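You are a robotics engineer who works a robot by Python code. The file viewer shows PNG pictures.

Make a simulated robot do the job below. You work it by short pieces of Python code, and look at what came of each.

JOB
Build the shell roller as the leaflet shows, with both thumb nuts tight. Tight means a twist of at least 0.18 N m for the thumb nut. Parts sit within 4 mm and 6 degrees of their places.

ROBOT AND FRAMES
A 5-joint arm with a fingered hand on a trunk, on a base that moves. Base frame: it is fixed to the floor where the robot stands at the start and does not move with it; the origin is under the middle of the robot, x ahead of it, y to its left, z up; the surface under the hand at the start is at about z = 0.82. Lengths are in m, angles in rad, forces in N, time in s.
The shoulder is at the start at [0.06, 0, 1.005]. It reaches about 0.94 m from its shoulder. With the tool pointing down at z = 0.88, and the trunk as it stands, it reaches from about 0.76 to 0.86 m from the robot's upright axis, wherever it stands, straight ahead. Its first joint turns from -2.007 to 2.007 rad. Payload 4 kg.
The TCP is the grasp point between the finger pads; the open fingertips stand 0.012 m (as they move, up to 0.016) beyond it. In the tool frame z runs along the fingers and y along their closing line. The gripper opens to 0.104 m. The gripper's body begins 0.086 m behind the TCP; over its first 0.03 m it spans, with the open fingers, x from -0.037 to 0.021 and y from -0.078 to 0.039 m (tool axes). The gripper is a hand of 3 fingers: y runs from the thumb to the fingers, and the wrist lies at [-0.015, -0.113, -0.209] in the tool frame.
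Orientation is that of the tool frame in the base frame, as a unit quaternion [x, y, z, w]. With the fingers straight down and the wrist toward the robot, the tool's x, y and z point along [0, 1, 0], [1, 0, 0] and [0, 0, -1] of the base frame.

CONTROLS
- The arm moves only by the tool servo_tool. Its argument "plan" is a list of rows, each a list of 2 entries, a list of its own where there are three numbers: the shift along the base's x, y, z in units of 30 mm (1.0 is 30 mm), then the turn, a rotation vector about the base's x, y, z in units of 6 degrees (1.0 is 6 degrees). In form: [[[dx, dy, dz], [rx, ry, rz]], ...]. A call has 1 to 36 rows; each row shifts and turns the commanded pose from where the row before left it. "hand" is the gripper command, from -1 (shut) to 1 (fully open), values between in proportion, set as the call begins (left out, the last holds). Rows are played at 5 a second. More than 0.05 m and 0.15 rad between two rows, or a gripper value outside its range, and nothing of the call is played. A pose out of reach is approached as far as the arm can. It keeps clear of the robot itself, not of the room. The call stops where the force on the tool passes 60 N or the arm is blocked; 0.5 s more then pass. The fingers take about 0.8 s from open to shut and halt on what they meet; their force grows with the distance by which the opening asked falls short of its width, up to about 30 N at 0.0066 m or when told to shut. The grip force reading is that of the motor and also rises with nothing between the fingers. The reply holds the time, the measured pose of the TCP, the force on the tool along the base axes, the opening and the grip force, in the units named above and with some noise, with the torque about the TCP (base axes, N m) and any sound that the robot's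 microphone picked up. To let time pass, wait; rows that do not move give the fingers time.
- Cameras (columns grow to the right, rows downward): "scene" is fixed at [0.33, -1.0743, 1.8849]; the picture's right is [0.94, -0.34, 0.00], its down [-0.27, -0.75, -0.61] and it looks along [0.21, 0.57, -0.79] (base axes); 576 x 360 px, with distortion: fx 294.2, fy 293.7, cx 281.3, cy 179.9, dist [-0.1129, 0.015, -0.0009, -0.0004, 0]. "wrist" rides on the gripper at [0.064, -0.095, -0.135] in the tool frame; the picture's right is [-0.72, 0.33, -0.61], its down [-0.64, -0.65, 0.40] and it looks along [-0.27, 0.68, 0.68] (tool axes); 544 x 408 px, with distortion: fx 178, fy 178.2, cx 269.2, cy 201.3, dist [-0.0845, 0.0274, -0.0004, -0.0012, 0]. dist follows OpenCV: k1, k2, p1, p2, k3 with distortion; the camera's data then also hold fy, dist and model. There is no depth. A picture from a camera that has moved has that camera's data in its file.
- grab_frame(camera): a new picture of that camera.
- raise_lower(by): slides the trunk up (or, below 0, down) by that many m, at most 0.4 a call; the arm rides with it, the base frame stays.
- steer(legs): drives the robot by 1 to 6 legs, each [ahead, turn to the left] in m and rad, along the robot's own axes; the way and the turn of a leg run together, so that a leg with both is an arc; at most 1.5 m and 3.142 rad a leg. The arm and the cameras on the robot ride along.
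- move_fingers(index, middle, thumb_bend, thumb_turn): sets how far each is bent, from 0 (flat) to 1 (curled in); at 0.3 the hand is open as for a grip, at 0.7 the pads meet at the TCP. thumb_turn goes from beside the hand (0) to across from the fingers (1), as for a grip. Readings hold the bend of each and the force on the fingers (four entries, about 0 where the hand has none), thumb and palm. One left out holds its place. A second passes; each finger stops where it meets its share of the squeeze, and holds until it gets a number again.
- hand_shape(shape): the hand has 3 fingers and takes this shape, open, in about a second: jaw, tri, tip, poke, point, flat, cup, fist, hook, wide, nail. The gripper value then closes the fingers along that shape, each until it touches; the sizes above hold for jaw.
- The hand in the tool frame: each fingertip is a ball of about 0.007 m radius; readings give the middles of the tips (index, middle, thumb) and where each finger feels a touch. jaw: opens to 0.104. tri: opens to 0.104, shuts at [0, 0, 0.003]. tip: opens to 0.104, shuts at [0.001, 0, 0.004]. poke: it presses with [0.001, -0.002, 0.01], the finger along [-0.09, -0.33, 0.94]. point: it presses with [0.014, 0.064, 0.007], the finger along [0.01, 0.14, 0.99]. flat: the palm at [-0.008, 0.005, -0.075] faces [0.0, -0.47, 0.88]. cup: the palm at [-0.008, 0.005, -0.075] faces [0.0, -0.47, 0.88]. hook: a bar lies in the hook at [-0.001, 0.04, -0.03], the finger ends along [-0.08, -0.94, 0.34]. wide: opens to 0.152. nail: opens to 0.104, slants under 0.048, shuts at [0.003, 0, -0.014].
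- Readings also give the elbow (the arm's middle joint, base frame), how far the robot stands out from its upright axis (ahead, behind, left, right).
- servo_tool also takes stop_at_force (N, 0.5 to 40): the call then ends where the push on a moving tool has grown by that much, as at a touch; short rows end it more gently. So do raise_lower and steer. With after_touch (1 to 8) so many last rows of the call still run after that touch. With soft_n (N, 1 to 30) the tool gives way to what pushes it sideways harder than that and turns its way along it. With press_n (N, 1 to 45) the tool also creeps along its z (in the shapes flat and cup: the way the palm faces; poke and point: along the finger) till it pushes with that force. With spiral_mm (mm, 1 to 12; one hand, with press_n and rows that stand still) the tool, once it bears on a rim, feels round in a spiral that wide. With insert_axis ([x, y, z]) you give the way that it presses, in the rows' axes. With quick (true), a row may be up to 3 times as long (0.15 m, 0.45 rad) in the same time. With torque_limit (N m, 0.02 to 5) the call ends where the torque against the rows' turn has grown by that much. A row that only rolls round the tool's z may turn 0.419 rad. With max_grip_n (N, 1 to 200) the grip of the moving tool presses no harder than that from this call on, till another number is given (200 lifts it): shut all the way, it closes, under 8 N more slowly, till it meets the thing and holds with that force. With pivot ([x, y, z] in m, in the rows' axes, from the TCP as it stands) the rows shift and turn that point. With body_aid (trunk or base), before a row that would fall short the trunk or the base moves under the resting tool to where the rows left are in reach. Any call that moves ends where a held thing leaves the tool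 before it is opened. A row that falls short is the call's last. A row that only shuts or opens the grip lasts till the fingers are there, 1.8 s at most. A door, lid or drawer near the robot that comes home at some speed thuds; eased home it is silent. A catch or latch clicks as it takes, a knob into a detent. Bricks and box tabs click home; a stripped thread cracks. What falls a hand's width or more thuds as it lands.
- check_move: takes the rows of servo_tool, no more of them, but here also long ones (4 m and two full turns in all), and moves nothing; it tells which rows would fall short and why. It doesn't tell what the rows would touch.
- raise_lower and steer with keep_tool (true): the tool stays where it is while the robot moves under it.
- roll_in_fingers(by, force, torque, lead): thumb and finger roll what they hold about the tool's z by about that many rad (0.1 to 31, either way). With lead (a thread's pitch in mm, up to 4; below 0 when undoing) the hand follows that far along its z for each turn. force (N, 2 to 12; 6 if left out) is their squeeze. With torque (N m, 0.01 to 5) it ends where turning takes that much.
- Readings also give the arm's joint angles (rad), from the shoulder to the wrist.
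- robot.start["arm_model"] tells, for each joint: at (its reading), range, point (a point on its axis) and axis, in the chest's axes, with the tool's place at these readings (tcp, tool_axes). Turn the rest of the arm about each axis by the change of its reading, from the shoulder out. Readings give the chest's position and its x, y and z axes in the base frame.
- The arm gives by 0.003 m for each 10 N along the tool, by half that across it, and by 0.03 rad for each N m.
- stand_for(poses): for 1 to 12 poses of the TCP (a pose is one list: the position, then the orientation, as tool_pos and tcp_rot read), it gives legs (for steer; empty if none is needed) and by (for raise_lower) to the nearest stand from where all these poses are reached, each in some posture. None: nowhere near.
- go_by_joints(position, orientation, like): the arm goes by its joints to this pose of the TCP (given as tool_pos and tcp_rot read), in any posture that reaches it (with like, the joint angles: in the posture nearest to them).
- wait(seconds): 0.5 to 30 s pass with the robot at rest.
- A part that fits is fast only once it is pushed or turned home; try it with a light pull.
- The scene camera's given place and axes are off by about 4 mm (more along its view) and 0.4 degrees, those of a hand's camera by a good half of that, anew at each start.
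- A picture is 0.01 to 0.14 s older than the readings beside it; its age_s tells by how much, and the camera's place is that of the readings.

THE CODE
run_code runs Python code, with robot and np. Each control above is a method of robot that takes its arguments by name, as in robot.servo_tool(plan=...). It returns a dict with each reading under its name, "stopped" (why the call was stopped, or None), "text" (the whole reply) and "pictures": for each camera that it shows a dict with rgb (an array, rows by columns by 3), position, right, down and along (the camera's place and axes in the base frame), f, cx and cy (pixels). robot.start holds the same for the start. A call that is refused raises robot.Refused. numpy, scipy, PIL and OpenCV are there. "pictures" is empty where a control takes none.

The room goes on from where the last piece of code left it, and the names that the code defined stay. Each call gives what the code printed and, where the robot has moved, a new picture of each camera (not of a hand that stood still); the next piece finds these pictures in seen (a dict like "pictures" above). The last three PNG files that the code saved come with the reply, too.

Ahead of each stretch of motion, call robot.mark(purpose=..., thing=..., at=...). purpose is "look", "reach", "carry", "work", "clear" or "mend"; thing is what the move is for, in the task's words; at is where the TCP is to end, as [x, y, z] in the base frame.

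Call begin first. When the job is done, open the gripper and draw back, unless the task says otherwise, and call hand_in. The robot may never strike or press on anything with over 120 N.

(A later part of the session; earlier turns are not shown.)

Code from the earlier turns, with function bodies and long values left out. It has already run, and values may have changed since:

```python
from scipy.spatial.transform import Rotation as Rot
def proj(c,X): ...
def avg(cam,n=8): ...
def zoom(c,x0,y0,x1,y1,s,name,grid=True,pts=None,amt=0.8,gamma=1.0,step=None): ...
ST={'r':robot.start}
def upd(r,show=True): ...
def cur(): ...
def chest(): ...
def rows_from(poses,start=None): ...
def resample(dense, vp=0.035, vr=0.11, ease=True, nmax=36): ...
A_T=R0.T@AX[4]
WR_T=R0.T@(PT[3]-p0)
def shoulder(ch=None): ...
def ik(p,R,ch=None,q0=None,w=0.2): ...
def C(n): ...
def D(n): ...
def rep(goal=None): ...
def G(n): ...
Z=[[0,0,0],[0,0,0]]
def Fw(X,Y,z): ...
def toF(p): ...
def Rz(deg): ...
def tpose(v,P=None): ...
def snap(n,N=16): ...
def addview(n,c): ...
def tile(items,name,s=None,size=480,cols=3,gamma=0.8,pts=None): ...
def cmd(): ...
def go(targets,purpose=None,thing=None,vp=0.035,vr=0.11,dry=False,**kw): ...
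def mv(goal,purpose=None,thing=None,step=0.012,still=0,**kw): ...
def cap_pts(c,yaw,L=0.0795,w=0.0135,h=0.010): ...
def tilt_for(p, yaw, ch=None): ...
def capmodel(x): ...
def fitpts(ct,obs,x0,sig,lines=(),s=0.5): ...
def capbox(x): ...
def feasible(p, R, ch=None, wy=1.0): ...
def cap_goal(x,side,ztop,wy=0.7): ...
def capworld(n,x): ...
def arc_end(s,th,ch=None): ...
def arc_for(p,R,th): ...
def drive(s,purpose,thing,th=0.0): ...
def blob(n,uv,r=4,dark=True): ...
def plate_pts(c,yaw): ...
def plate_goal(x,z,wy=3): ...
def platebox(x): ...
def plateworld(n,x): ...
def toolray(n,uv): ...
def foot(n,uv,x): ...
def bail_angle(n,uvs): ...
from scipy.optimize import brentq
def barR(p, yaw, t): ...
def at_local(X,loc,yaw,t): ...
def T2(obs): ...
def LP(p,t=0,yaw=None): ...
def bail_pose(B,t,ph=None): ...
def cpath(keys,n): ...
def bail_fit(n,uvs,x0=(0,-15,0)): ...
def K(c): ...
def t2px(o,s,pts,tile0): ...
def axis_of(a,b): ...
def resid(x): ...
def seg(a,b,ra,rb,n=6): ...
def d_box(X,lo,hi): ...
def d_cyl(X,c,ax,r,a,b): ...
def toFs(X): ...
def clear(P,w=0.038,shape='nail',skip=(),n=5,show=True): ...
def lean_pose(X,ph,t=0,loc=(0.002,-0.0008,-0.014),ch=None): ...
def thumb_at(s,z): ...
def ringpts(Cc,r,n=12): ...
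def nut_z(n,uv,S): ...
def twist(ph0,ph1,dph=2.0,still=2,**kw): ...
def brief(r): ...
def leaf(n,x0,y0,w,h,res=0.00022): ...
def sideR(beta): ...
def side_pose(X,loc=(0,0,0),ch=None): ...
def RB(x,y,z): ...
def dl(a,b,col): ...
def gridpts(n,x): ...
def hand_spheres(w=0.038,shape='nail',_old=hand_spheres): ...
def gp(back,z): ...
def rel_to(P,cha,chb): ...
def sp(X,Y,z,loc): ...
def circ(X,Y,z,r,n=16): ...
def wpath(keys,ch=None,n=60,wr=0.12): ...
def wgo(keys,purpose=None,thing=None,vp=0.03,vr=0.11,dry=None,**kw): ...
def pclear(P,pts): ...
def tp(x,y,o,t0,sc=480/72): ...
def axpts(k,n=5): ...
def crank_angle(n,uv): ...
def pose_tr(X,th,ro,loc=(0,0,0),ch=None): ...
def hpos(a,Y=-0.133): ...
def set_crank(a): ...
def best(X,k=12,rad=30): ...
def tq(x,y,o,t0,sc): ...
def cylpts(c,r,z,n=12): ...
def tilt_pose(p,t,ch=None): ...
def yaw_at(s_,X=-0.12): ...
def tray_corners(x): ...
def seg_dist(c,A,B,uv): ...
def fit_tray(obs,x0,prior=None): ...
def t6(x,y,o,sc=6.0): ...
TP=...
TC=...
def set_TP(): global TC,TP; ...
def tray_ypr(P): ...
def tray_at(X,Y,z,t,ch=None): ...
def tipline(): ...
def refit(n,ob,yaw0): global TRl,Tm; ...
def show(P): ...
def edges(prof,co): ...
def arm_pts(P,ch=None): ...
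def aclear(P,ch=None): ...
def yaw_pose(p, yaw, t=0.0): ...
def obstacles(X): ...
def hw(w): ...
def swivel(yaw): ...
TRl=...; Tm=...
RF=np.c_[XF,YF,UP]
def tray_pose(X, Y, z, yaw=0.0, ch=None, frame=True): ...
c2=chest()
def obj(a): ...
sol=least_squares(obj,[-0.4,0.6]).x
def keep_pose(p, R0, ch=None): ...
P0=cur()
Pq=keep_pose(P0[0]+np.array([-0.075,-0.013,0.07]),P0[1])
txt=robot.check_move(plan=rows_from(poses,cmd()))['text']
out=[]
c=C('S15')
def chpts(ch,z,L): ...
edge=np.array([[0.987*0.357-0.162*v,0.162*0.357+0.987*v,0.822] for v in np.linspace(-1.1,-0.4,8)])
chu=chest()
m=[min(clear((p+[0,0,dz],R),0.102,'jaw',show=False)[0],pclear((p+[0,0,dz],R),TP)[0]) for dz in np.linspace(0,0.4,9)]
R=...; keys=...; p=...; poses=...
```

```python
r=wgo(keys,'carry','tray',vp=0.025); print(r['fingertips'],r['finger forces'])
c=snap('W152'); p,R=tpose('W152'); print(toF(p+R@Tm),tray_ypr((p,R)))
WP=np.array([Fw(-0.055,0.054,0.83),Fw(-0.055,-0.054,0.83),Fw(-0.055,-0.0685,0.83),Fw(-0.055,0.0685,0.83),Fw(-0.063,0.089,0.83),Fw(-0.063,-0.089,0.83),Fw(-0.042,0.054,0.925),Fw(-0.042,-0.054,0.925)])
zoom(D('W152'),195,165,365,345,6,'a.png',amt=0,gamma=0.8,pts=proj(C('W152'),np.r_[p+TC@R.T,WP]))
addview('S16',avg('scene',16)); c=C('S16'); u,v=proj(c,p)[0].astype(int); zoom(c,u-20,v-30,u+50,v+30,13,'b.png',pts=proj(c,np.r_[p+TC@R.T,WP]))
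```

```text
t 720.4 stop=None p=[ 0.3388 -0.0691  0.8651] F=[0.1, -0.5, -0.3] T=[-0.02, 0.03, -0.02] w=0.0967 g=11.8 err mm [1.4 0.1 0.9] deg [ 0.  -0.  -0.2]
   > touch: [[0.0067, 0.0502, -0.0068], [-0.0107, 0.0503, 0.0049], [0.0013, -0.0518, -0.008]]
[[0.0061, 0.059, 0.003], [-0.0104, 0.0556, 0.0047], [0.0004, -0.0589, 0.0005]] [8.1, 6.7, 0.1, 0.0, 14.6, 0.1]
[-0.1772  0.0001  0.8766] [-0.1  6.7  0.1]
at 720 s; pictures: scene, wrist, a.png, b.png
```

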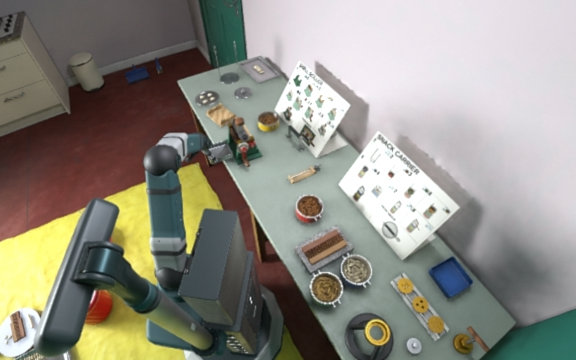

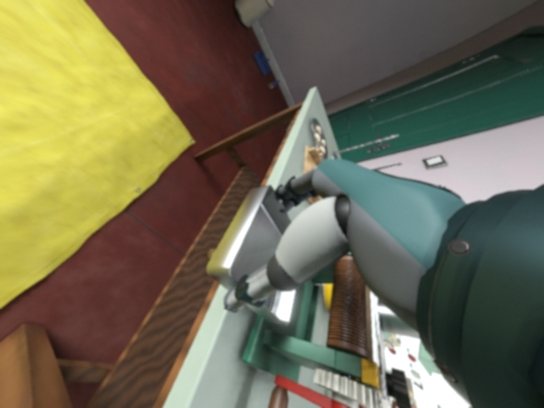

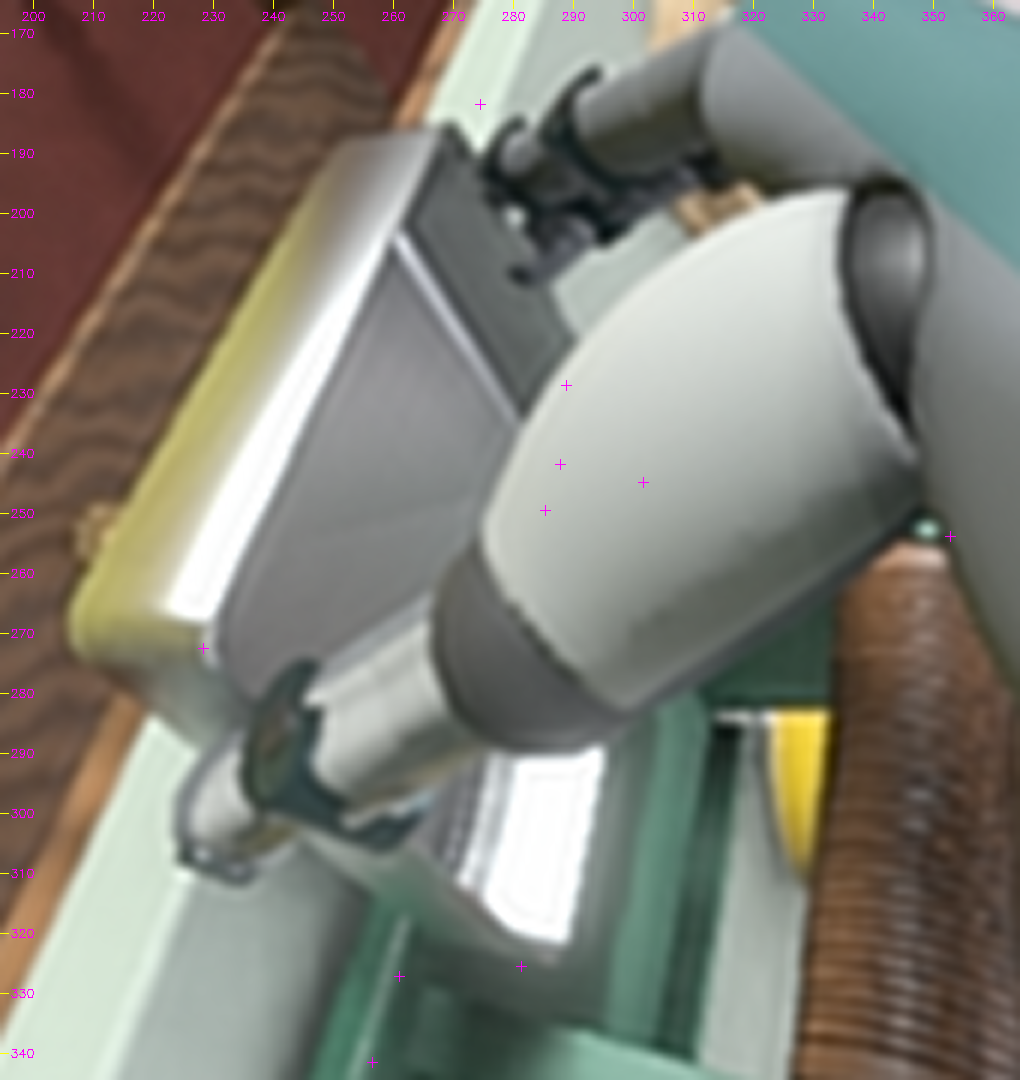

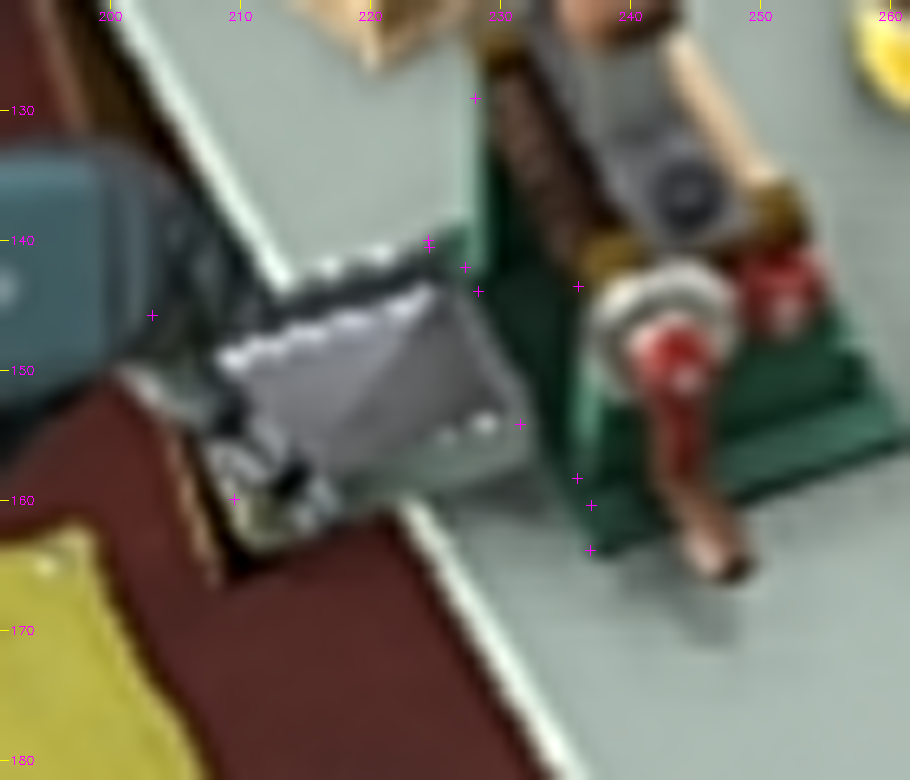

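```python
o=(195,165)
ob=[('W152','F',t6(425,175,o)),('W152','F',t6(345,345,o)),('W152','F',t6(280,480,o)),('W152','F',t6(228,590,o)),('W152','L',t6(475,168,o)),('W152','L',t6(553,292,o)),('W152','L',t6(574,328,o)),('W152','R',t6(425,852,o)),('W152','R',t6(500,935,o)),('W152','B',t6(606,765,o)),('W152','B',t6(574,920,o))]
p,R=tpose('W152'); x0=np.r_[p+R@Tm,Rot.from_matrix(R@TRl).as_rotvec()]
x,res=fit_tray(ob,x0,lambda x:list((x[:3]-x0[:3])/0.004)); Rt=Rot.from_rotvec(x[3:]).as_matrix()
Tm=R.T@(x[:3]-p); TRl=R.T@Rt; set_TP(); print(toF(x[:3]),tray_ypr((p,R)),res)
print(((np.array(ST['r']['touch'])-Tm)@TRl).round(4))
show((p,R))
for X,z in [(-0.165,0.873),(-0.14,0.866),(-0.106,0.86)]:
    P,pt=tray_pose(X,0,z); show(P); print('   ',clear(P,0.102,'jaw',show=False)[:2])
zoom(D('W152'),195,165,365,385,5,'a.png',amt=0,gamma=0.6,pts=proj(C('W152'),np.r_[p+TC@R.T,WP]))
```

```text
[-0.1772  0.      0.8738] [-0.9  2.2 -3.1] [ 0.1 -0.1 -0.  -0.1 -1.2  0.5  0.8 -0.8  0.8  0.1 -0.3  0.  -0.  -0.7]
[[ 0.0196  0.0533 -0.0012]
 [ 0.0402  0.0536 -0.0054]
 [ 0.0237 -0.0487 -0.0039]]
TCP [-0.149  0.003  0.865] ypr [-0.9  2.2 -3.1] far R [-0.071 -0.052  0.872] far L [-0.07   0.049  0.867] low [0.845 0.851 0.847 0.841] [(13.4, 'base'), (15.2, 'wall')] ik 0.0 1.74
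TCP [-0.137  0.003  0.866] ypr [-0.  -1.2 -0. ] far R [-0.058 -0.05   0.875] far L [-0.058  0.05   0.875] low [0.847 0.847 0.849 0.849] [(3.7, 'wall'), (19.2, 'base')] ik 0.0 1.78
    [(37.5, 'thumb', 'table'), (39.8, 'index', 'table')]
TCP [-0.111  0.003  0.86 ] ypr [-0.  -3.3  0. ] far R [-0.033 -0.05   0.872] far L [-0.033  0.05   0.872] low [0.84  0.84  0.846 0.846] [(2.7, 'wall'), (15.0, 'base')] ik 0.0 1.75
    [(24.8, 'thumb', 'table'), (27.9, 'index', 'table')]
TCP [-0.077  0.003  0.855] ypr [ 0.  -6.4  0. ] far R [ 0.    -0.05   0.872] far L [0.    0.05  0.872] low [0.834 0.834 0.846 0.846] [(2.7, 'wall'), (8.9, 'base')] ik 0.0 1.7
    [(3.7, 'middle', 'wall'), (13.6, 'thumb', 'wall')]
at 720 s; pictures: a.png
```

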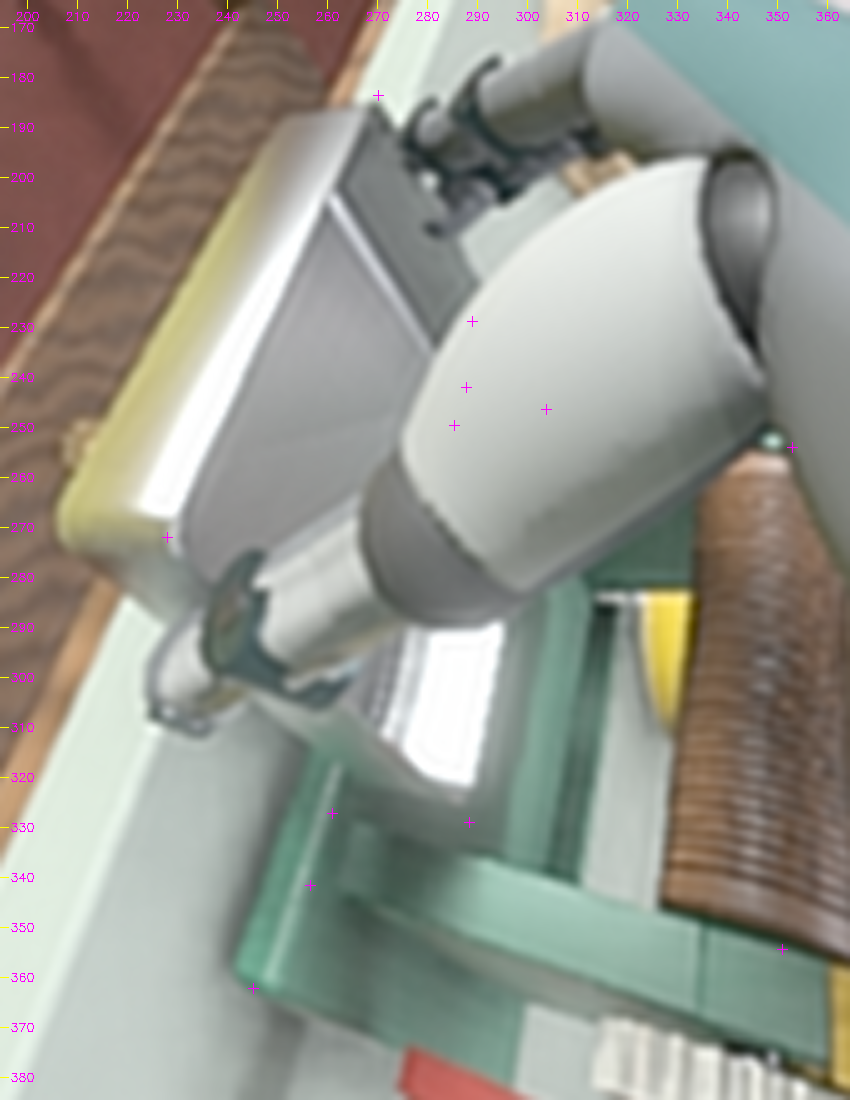

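```python
keys=[tray_pose(X,0,z)[0] for X,z in [(-0.168,0.870),(-0.14,0.865),(-0.103,0.8595)]]
r=mv(keys,'carry','tray',step=0.005,stop_at_force=3); p,R=cur(); print(toF(p+R@Tm),tray_ypr((p,R)),r['finger forces'])
Xn=toF(p+R@Tm)[0]
if Xn>-0.109:
    r=mv(tray_pose(min(Xn,-0.103),0,0.850)[0],'carry','tray',step=0.003,stop_at_force=1.8); p,R=cur(); print(toF(p+R@Tm),tray_ypr((p,R)),r['finger forces'])
c=snap('W153'); p,R=tpose('W153')
zoom(D('W153'),195,165,365,385,5,'a.png',amt=0,gamma=0.6,pts=proj(C('W153'),np.r_[p+TC@R.T,WP]))
addview('S17',avg('scene',16)); c=C('S17'); u,v=proj(c,p)[0].astype(int); zoom(c,u-25,v-30,u+45,v+30,13,'b.png',pts=proj(c,np.r_[p+TC@R.T,WP]))
```

```text
t 722.2 stop=stopped in row 6: the force on the tool changed by as much as was asked; the commanded pose now lies on the row's line, as far along as the tool got p=[ 0.3523 -0.0664  0.8617] F=[-0.3, 0.2, -1.2] T=[0.03, 0.06, 0.0] w=0.0969 g=12.3 err mm [-60.4  -6.6   6.7] deg [-0.5  5.1  0. ]
   > touch: [[0.0065, 0.05, -0.006], [-0.0106, 0.0507, 0.0051], [0.0012, -0.0534, -0.0073]]
   > stopped in row 6: the force on the tool changed by as much as was asked; the commanded pose now lies on the row's line, as far along as the tool got
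[-0.1633  0.0002  0.8688] [ 0.  -1.5  0.1] [8.0, 6.8, 0.0, 0.0, 14.6, 0.0]
at 722 s; pictures: scene, wrist, a.png, b.png
```

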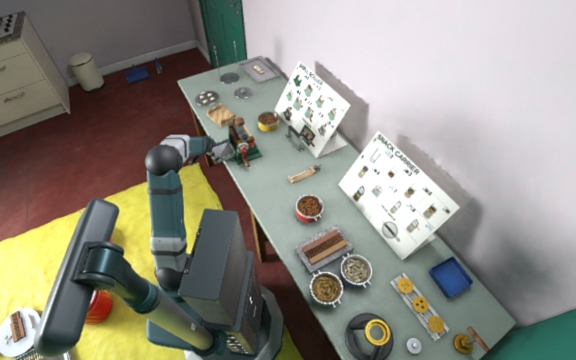

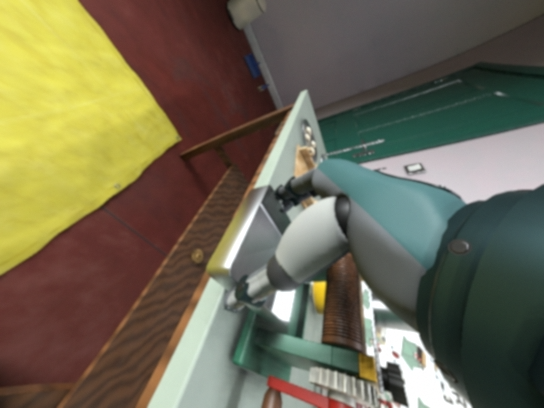

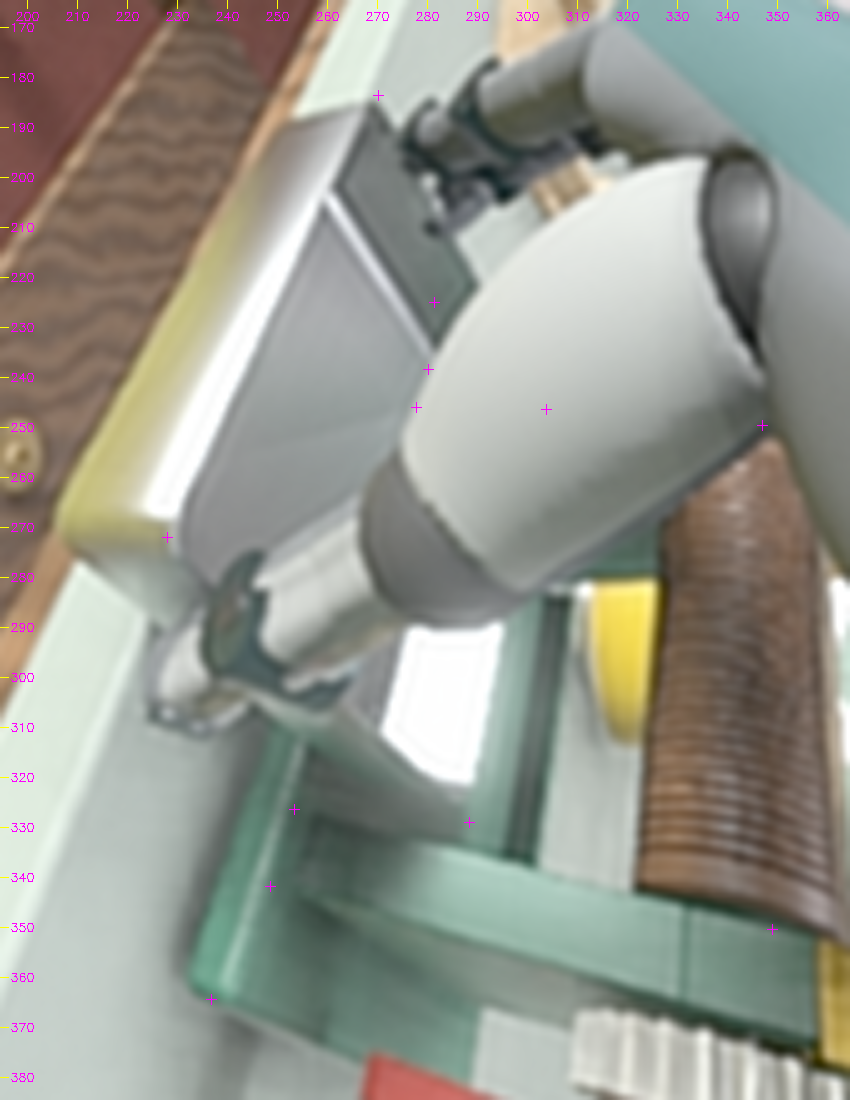

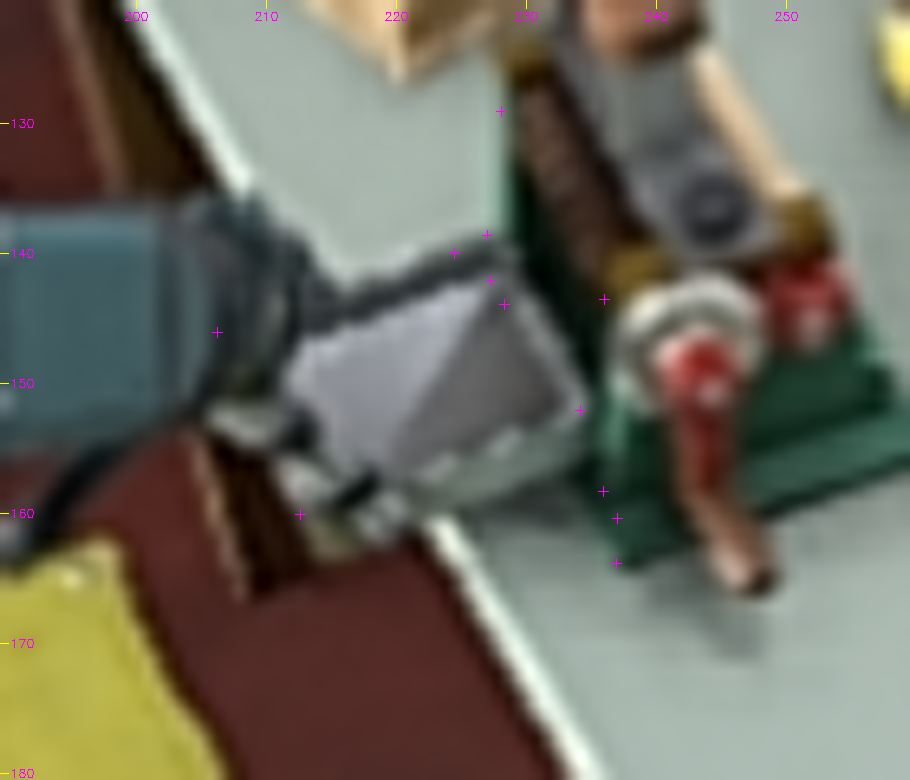

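```python
WP2=np.array([Fw(-0.055,s*Y,0.832) for s in (1,-1) for Y in (0.054,0.0685)]+[Fw(-0.042,s*Y,0.925) for s in (1,-1) for Y in (0.054,0.0685)]+[Fw(0.053,s*0.054,0.832) for s in (1,-1)])
tile([('W143',Fw(-0.05,0.05,0.86),32),('W133',Fw(-0.05,0.05,0.86),28),('W133',Fw(-0.05,-0.05,0.86),28),('W153',Fw(-0.05,-0.055,0.86),40),('W152',Fw(-0.05,-0.055,0.86),40),('W132',Fw(-0.05,0.0,0.86),50)],'a.png',pts=WP2,gamma=0.6,size=600)
print(ST['r']['text'])
```

```text
t: 722.2
tool_pos: [0.3523, -0.0664, 0.8617]
tcp_rot: [-0.048, 0.977, 0.04, 0.206]
wrist_force: [-0.3, 0.2, -1.2]
torque: [0.03, 0.06, 0.0]
gripper_width: 0.0969
gripper_force: 12.3
shape: wide
bend: [0.3, 0.33, 0.36, 0.97]
finger forces: [8.0, 6.8, 0.0, 0.0, 14.6, 0.0]
fingertips: [[0.0061, 0.059, 0.003], [-0.0109, 0.0546, 0.0049], [-0.0002, -0.06, 0.001]]
touch: [[0.0065, 0.05, -0.006], [-0.0106, 0.0507, 0.0051], [0.0012, -0.0534, -0.0073]]
joint angles: [1.471, 0.571, 0.0, 1.78, 0.0, -0.012, -0.597]
elbow: [0.1988, -0.46, 1.2745]
joints allow a turn about the tool's z of: [0.0, 0.0]
trunk travel left (down, up): [-0.52, 0.47]
robot x, y, heading: [0.1775, -0.6907, 2.685]
stands out: [0.286, 0.286, 0.326, 0.702]
chest position: [0.1781, -0.6876, 1.0101]
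chest axes: [[-0.8987, 0.4385, 0.0], [-0.4385, -0.8987, 0.0001], [0.0001, 0.0001, 1.0]]
stopped in row 6: the force on the tool changed by as much as was asked; the commanded pose now lies on the row's line, as far along as the tool got
at 722 s; pictures: a.png
```

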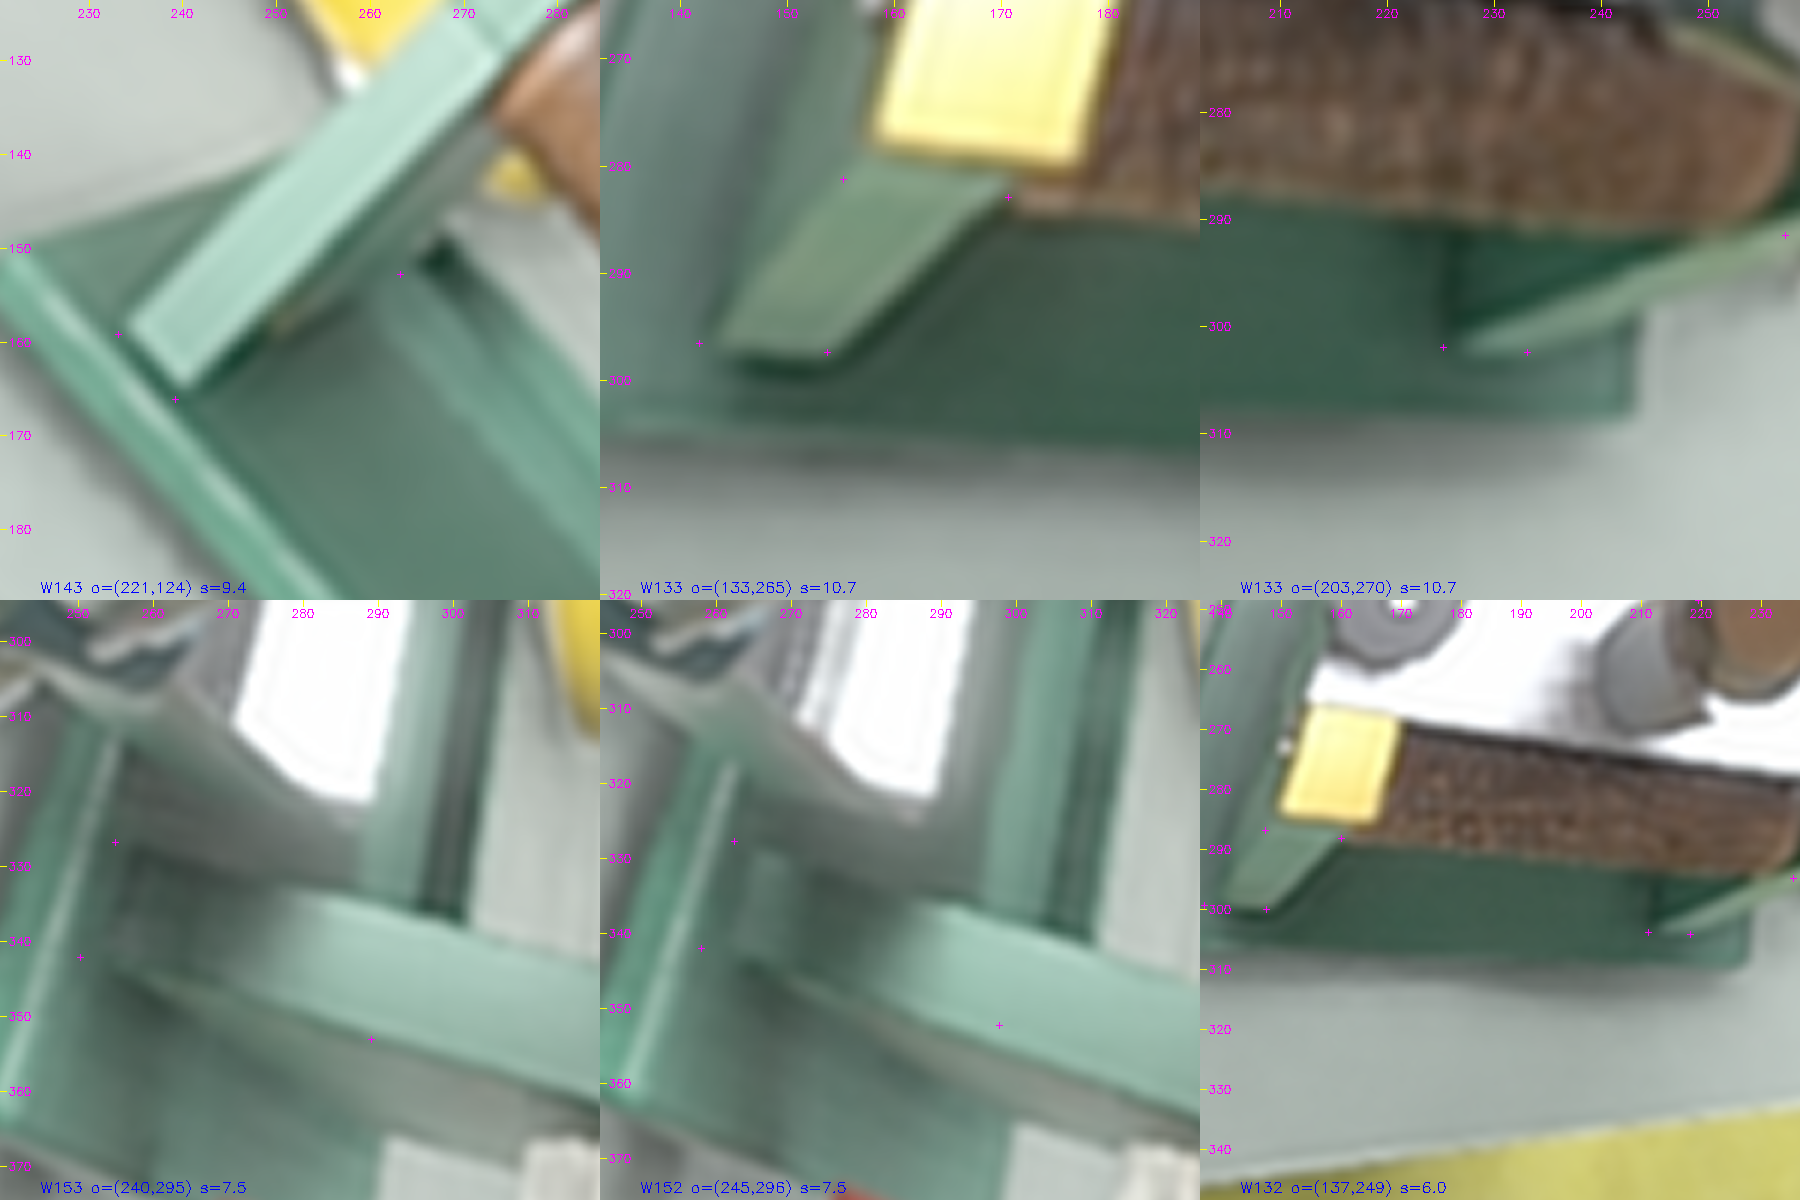

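```python
keys=[tray_pose(X,-0.003,z)[0] for X,z in [(-0.1635,0.868),(-0.14,0.8655),(-0.103,0.8605)]]
r=mv(keys,'carry','tray',step=0.005,stop_at_force=3); p,R=cur(); print(toF(p+R@Tm),tray_ypr((p,R)),r['finger forces'],np.array(r['wrist_force'])@RF)
Xn=toF(p+R@Tm)[0]
if Xn>-0.109:
    r=mv(tray_pose(min(Xn,-0.103),-0.003,0.850)[0],'carry','tray',step=0.003,stop_at_force=2); p,R=cur(); print(toF(p+R@Tm),tray_ypr((p,R)),r['finger forces'])
c=snap('W154'); p,R=tpose('W154')
zoom(D('W154'),195,165,365,385,5,'a.png',amt=0,gamma=0.6,pts=proj(C('W154'),np.r_[p+TC@R.T,WP]))
addview('S18',avg('scene',16)); c=C('S18'); u,v=proj(c,p)[0].astype(int); zoom(c,u-25,v-30,u+45,v+30,13,'b.png',pts=proj(c,np.r_[p+TC@R.T,WP]))
```

```text
t 723.4 stop=stopped in row 3: the force on the tool changed by as much as was asked; the commanded pose now lies on the row's line, as far along as the tool got p=[ 0.3532 -0.0693  0.8612] F=[-2.0, 0.1, -0.7] T=[-0.01, 0.03, 0.09] w=0.0970 g=12.5 err mm [-59.9  -6.6   5.1] deg [-0.7  5.1  0.3]
   > touch: [[0.0069, 0.051, -0.0058], [-0.0116, 0.0513, 0.0048], [0.0009, -0.0517, -0.0075]]
   > stopped in row 3: the force on the tool changed by as much as was asked; the commanded pose now lies on the row's line, as far along as the tool got
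[-0.1627 -0.0029  0.8682] [ 0.3 -1.7 -0.1] [10.7, 8.0, 0.0, 0.1, 18.6, 0.0] [-1.9759  0.3251 -0.7   ]
at 723 s; pictures: scene, wrist, a.png, b.png
```

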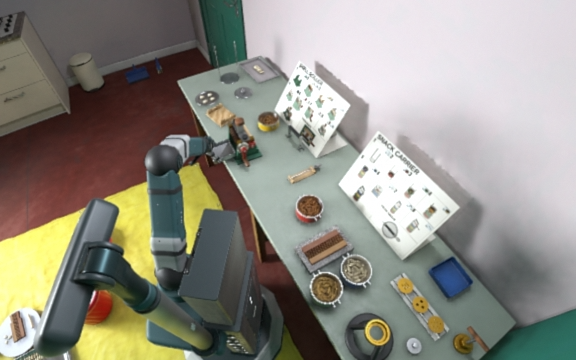

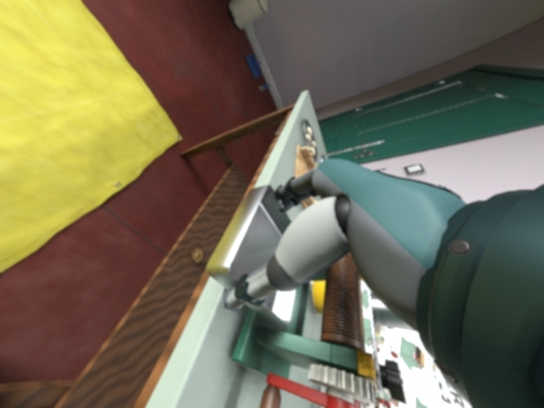

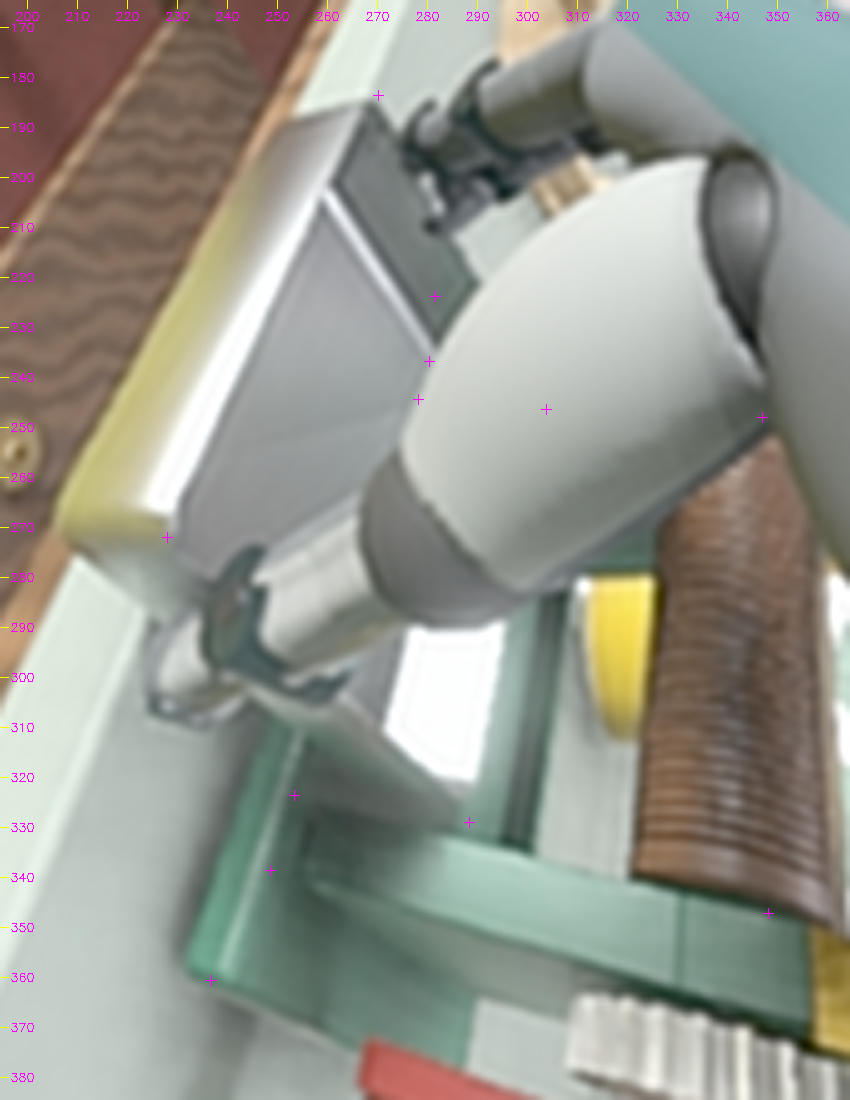

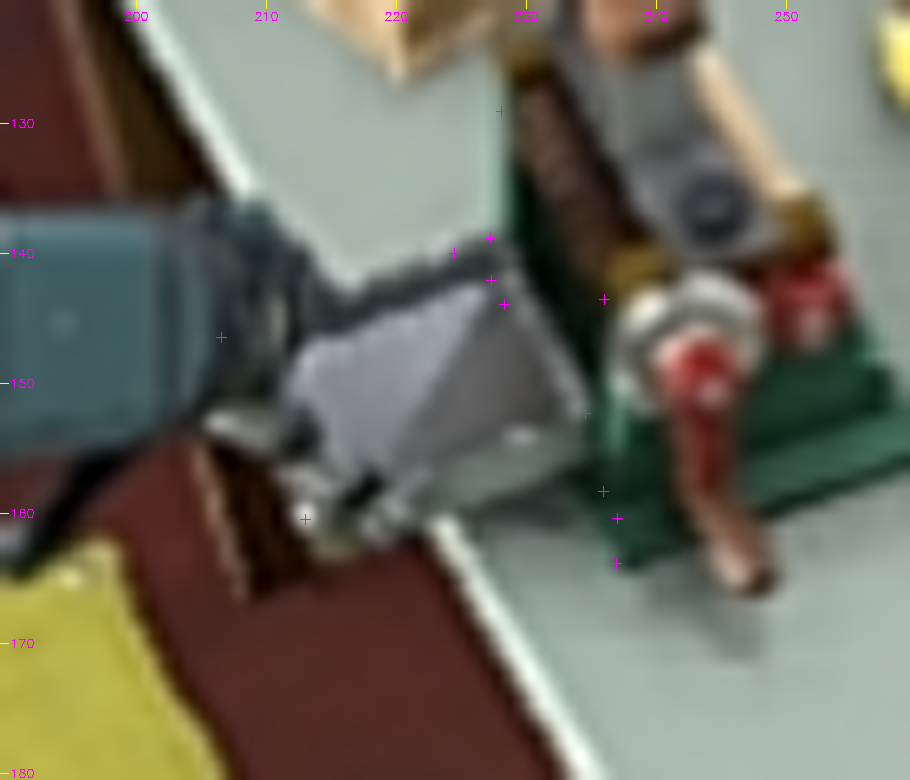

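```python
r=mv(tray_pose(-0.168,-0.0048,0.868,-0.4)[0],'carry','tray',step=0.005); print(np.array(r['wrist_force'])@RF)
keys=[tray_pose(X,Y,z,-0.4)[0] for X,Y,z in [(-0.14,-0.0045,0.8655),(-0.103,-0.0035,0.8605)]]
r=mv(keys,'carry','tray',step=0.005,stop_at_force=3); p,R=cur(); print(toF(p+R@Tm),tray_ypr((p,R)),r['finger forces'],np.array(r['wrist_force'])@RF)
Xn=toF(p+R@Tm)[0]
if Xn>-0.109:
    r=mv(tray_pose(min(Xn,-0.103),-0.0035,0.850,-0.4)[0],'carry','tray',step=0.003,stop_at_force=2); p,R=cur(); print(toF(p+R@Tm),tray_ypr((p,R)),r['finger forces'])
c=snap('W155'); p,R=tpose('W155')
zoom(D('W155'),195,165,365,385,5,'a.png',amt=0,gamma=0.6,pts=proj(C('W155'),np.r_[p+TC@R.T,WP]))
addview('S19',avg('scene',16)); c=C('S19'); u,v=proj(c,p)[0].astype(int); zoom(c,u-25,v-30,u+45,v+30,13,'b.png',pts=proj(c,np.r_[p+TC@R.T,WP]))
```

```text
t 724.0 stop=None p=[ 0.3482 -0.0728  0.8601] F=[-0.2, -0.7, -0.6] T=[0.02, 0.06, 0.03] w=0.0970 g=12.1 err mm [ 0.1 -0.7 -0.4] deg [ 0.4 -0.2 -0.1]
   > touch: [[0.0071, 0.0507, -0.0057], [-0.0114, 0.051, 0.0053], [0.0012, -0.0519, -0.0082]]
[-0.2777 -0.673  -0.6   ]
t 728.0 stop=None p=[ 0.4118 -0.0629  0.856 ] F=[-0.6, 0.5, 1.2] T=[-0.08, 0.03, -0.04] w=0.0963 g=12.3 err mm [-1.4  0.5  0.1] deg [-0.4  0.2  0. ]
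   > touch: [[0.0069, 0.0511, -0.0049], [-0.0111, 0.0503, 0.0048], [0.0022, -0.0519, -0.0077]]
[-0.1043 -0.0028  0.8608] [-0.4 -6.1 -0.3] [9.7, 7.7, 0.1, 0.0, 17.2, 0.1] [-0.5397  0.5645  1.2   ]
t 728.9 stop=stopped in row 2: the force on the tool changed by as much as was asked; the commanded pose now lies on the row's line, as far along as the tool got p=[ 0.4133 -0.0643  0.8564] F=[0.5, 0.0, -0.8] T=[-0.04, 0.01, -0.02] w=0.0964 g=11.7 err mm [ 1.4 -0.7 11.1] deg [-0.4  0.  -0.1]
   > touch: [[0.0066, 0.051, -0.0047], [-0.0107, 0.0505, 0.0055], [0.0011, -0.0522, -0.0089]]
   > stopped in row 2: the force on the tool changed by as much as was asked; the commanded pose now lies on the row's line, as far along as the tool got
[-0.103  -0.0043  0.8612] [-0.5 -6.2 -0.4] [9.3, 7.7, 0.0, 0.1, 17.4, 0.0]
at 729 s; pictures: scene, wrist, a.png, b.png
```

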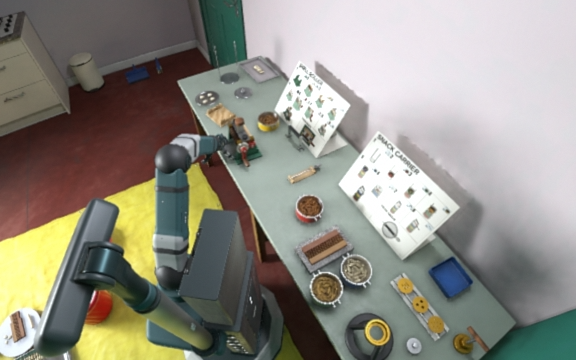

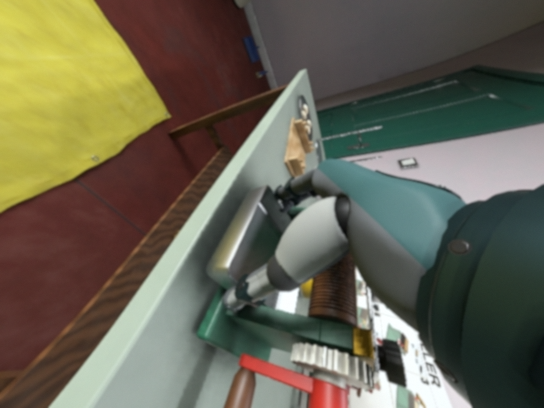

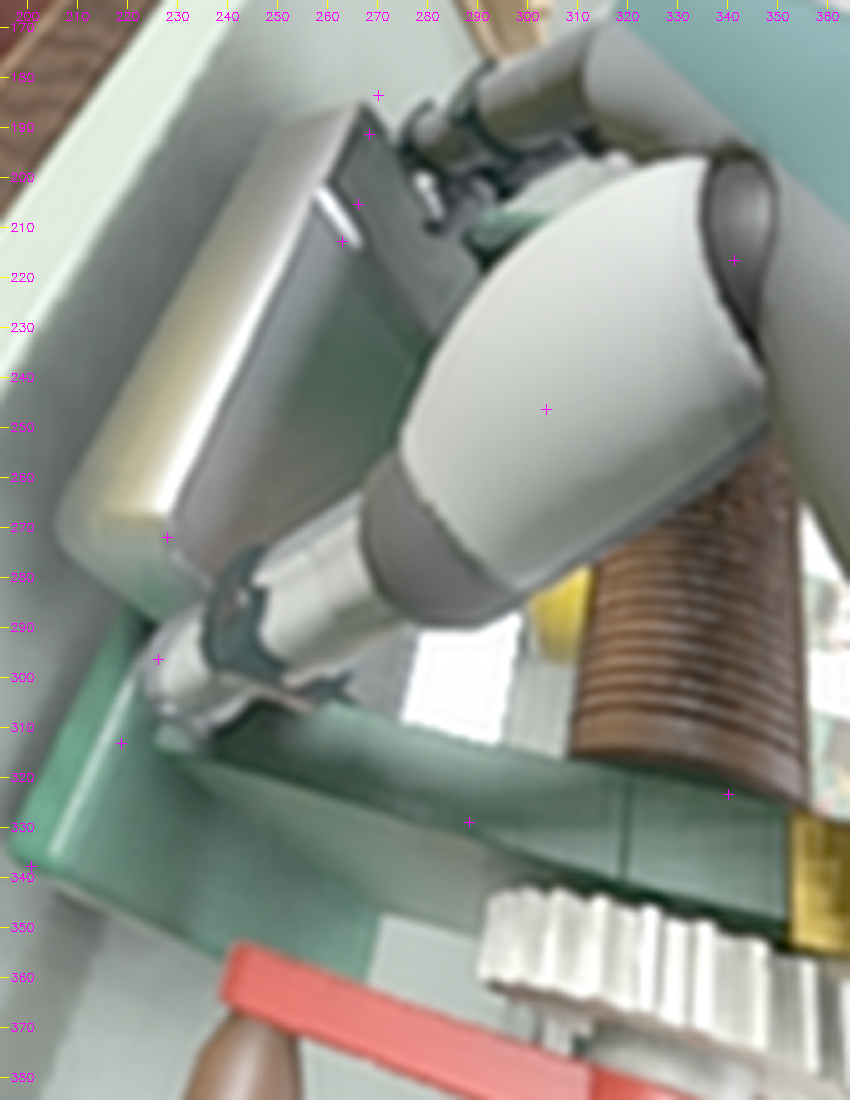

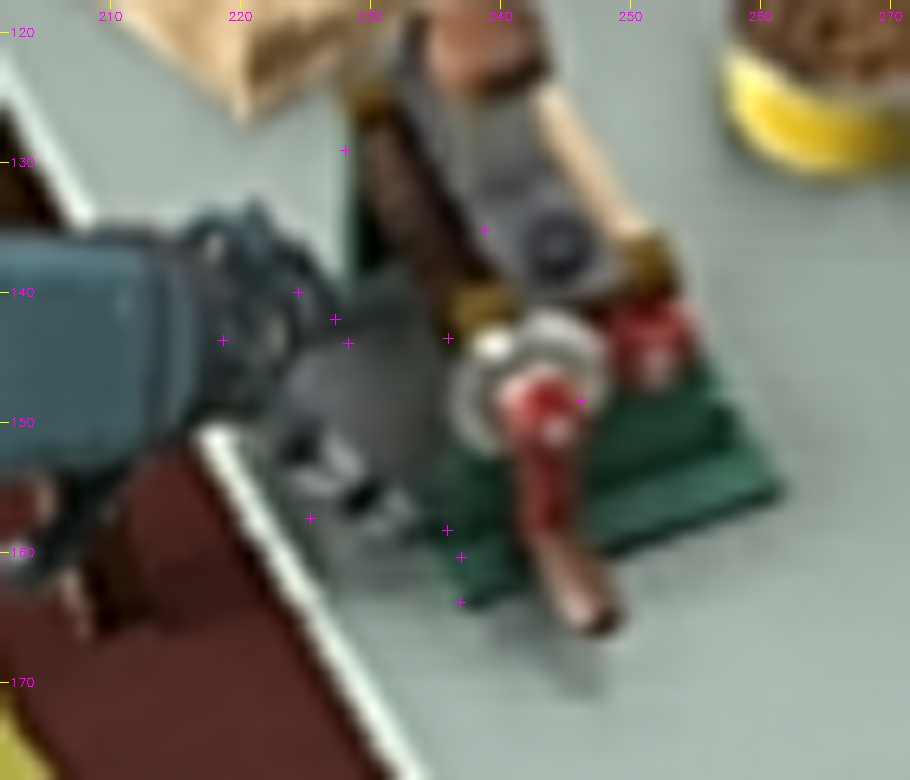

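```python
robot.mark(purpose='clear',thing='tray',at=list(map(float,cur()[0])))
r=upd(robot.servo_tool(plan=[Z,Z],hand=hw(0.112)),False); rep(); print(r['fingertips'],r['finger forces'])
c=snap('W156'); p,R=tpose('W156')
def trayF(X,Y,yaw=0,z=0.858): return tray_corners(np.r_[Fw(X,Y,z),0,0,0.1131+np.radians(yaw)])
zoom(D('W156'),195,165,365,385,5,'a.png',amt=0,gamma=0.6,pts=proj(C('W156'),np.r_[trayF(-0.104,-0.002),WP]))
```

```text
t 730.5 stop=None p=[ 0.4128 -0.0625  0.8561] F=[-0.2, -0.6, -0.1] T=[-0.02, -0.01, 0.01] w=0.1120 g=0.0
   > mean force: [0.06, -0.13, 0.23]
[[0.0058, 0.0631, 0.0003], [-0.0105, 0.0628, 0.0022], [0.0007, -0.0637, -0.0001]] [0.0, 0.1, 0.1, 0.0, 0.1, 0.0]
at 731 s; pictures: scene, wrist, a.png
```

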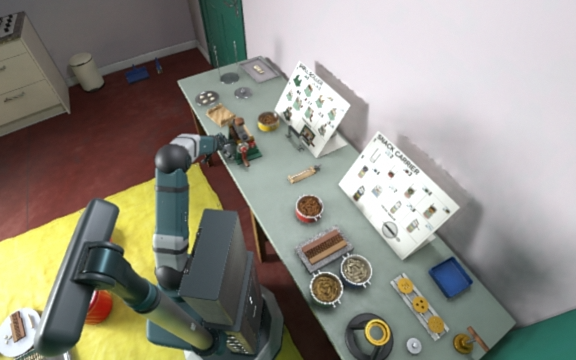

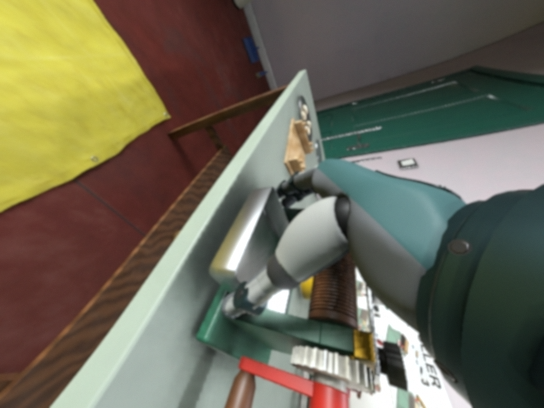

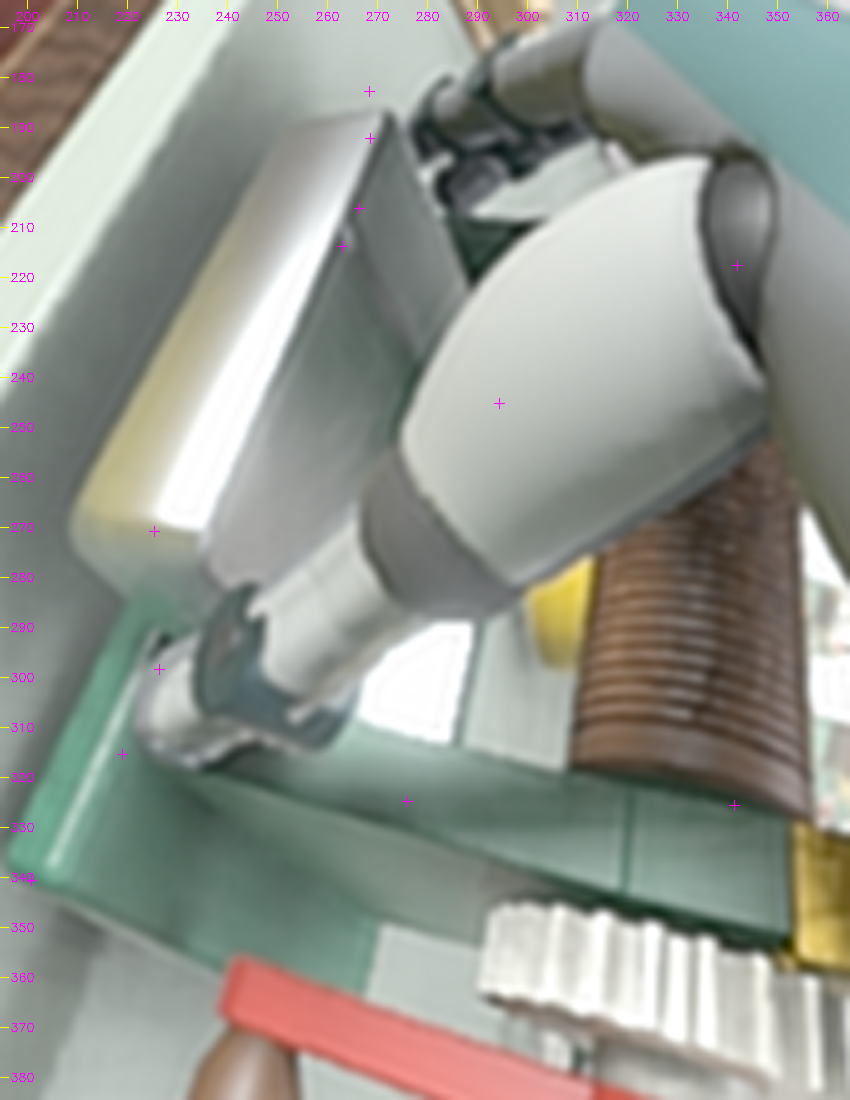

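```python
TLn,TWd=0.109,0.102
o=(195,165); t5=lambda x,y: t6(x,y,o,5.0)
ob=[('W156','F',t5(372,155)),('W156','F',t5(325,258)),('W156','F',t5(255,410)),('W156','F',t5(212,510)),('W156','L',t5(405,148)),('W156','L',t5(440,225)),('W156','L',t5(468,288)),('W156','B',t5(476,635)),('W156','B',t5(457,735)),('W156','R',t5(222,585))]
x0=np.r_[Fw(-0.104,-0.002,0.86),0,0,0.1131]
for w in (0.003,0.05):
    x,res=fit_tray(ob,x0,lambda x:[x[3]/w,x[4]/w]); print(toF(x[:3]),Rot.from_matrix(RF.T@Rot.from_rotvec(x[3:]).as_matrix()).as_euler('ZYX',degrees=True).round(1),res)
RP=np.array([Fw(X,Y,z) for X,z in ((0.053,0.832),(0.053,0.840),(0.060,0.840)) for Y in (-0.054,-0.027,0,0.027,0.054)])
tile([('W143',Fw(0.05,0.03,0.835),30),('W152',Fw(0.055,-0.02,0.835),30),('W121',Fw(0.055,-0.03,0.835),45),('W122',Fw(0.055,-0.03,0.835),50)],'a.png',pts=RP,gamma=0.6,size=700,cols=2)
```

```text
[-0.099  -0.0015  0.8616] [-0.2 -0.1 -0. ] [ 0.   0.1  0.4  0.1 -1.1 -0.3  0.2  0.6  1.  -0.4 -0.2 -0.4]
[-0.0964  0.0001  0.8593] [ 0.  -1.3  0.1] [-0.2 -0.   0.3 -0.1 -0.2  0.1  0.2 -0.2  0.2 -0.   0.1 -0.4]
at 731 s; pictures: a.png
```

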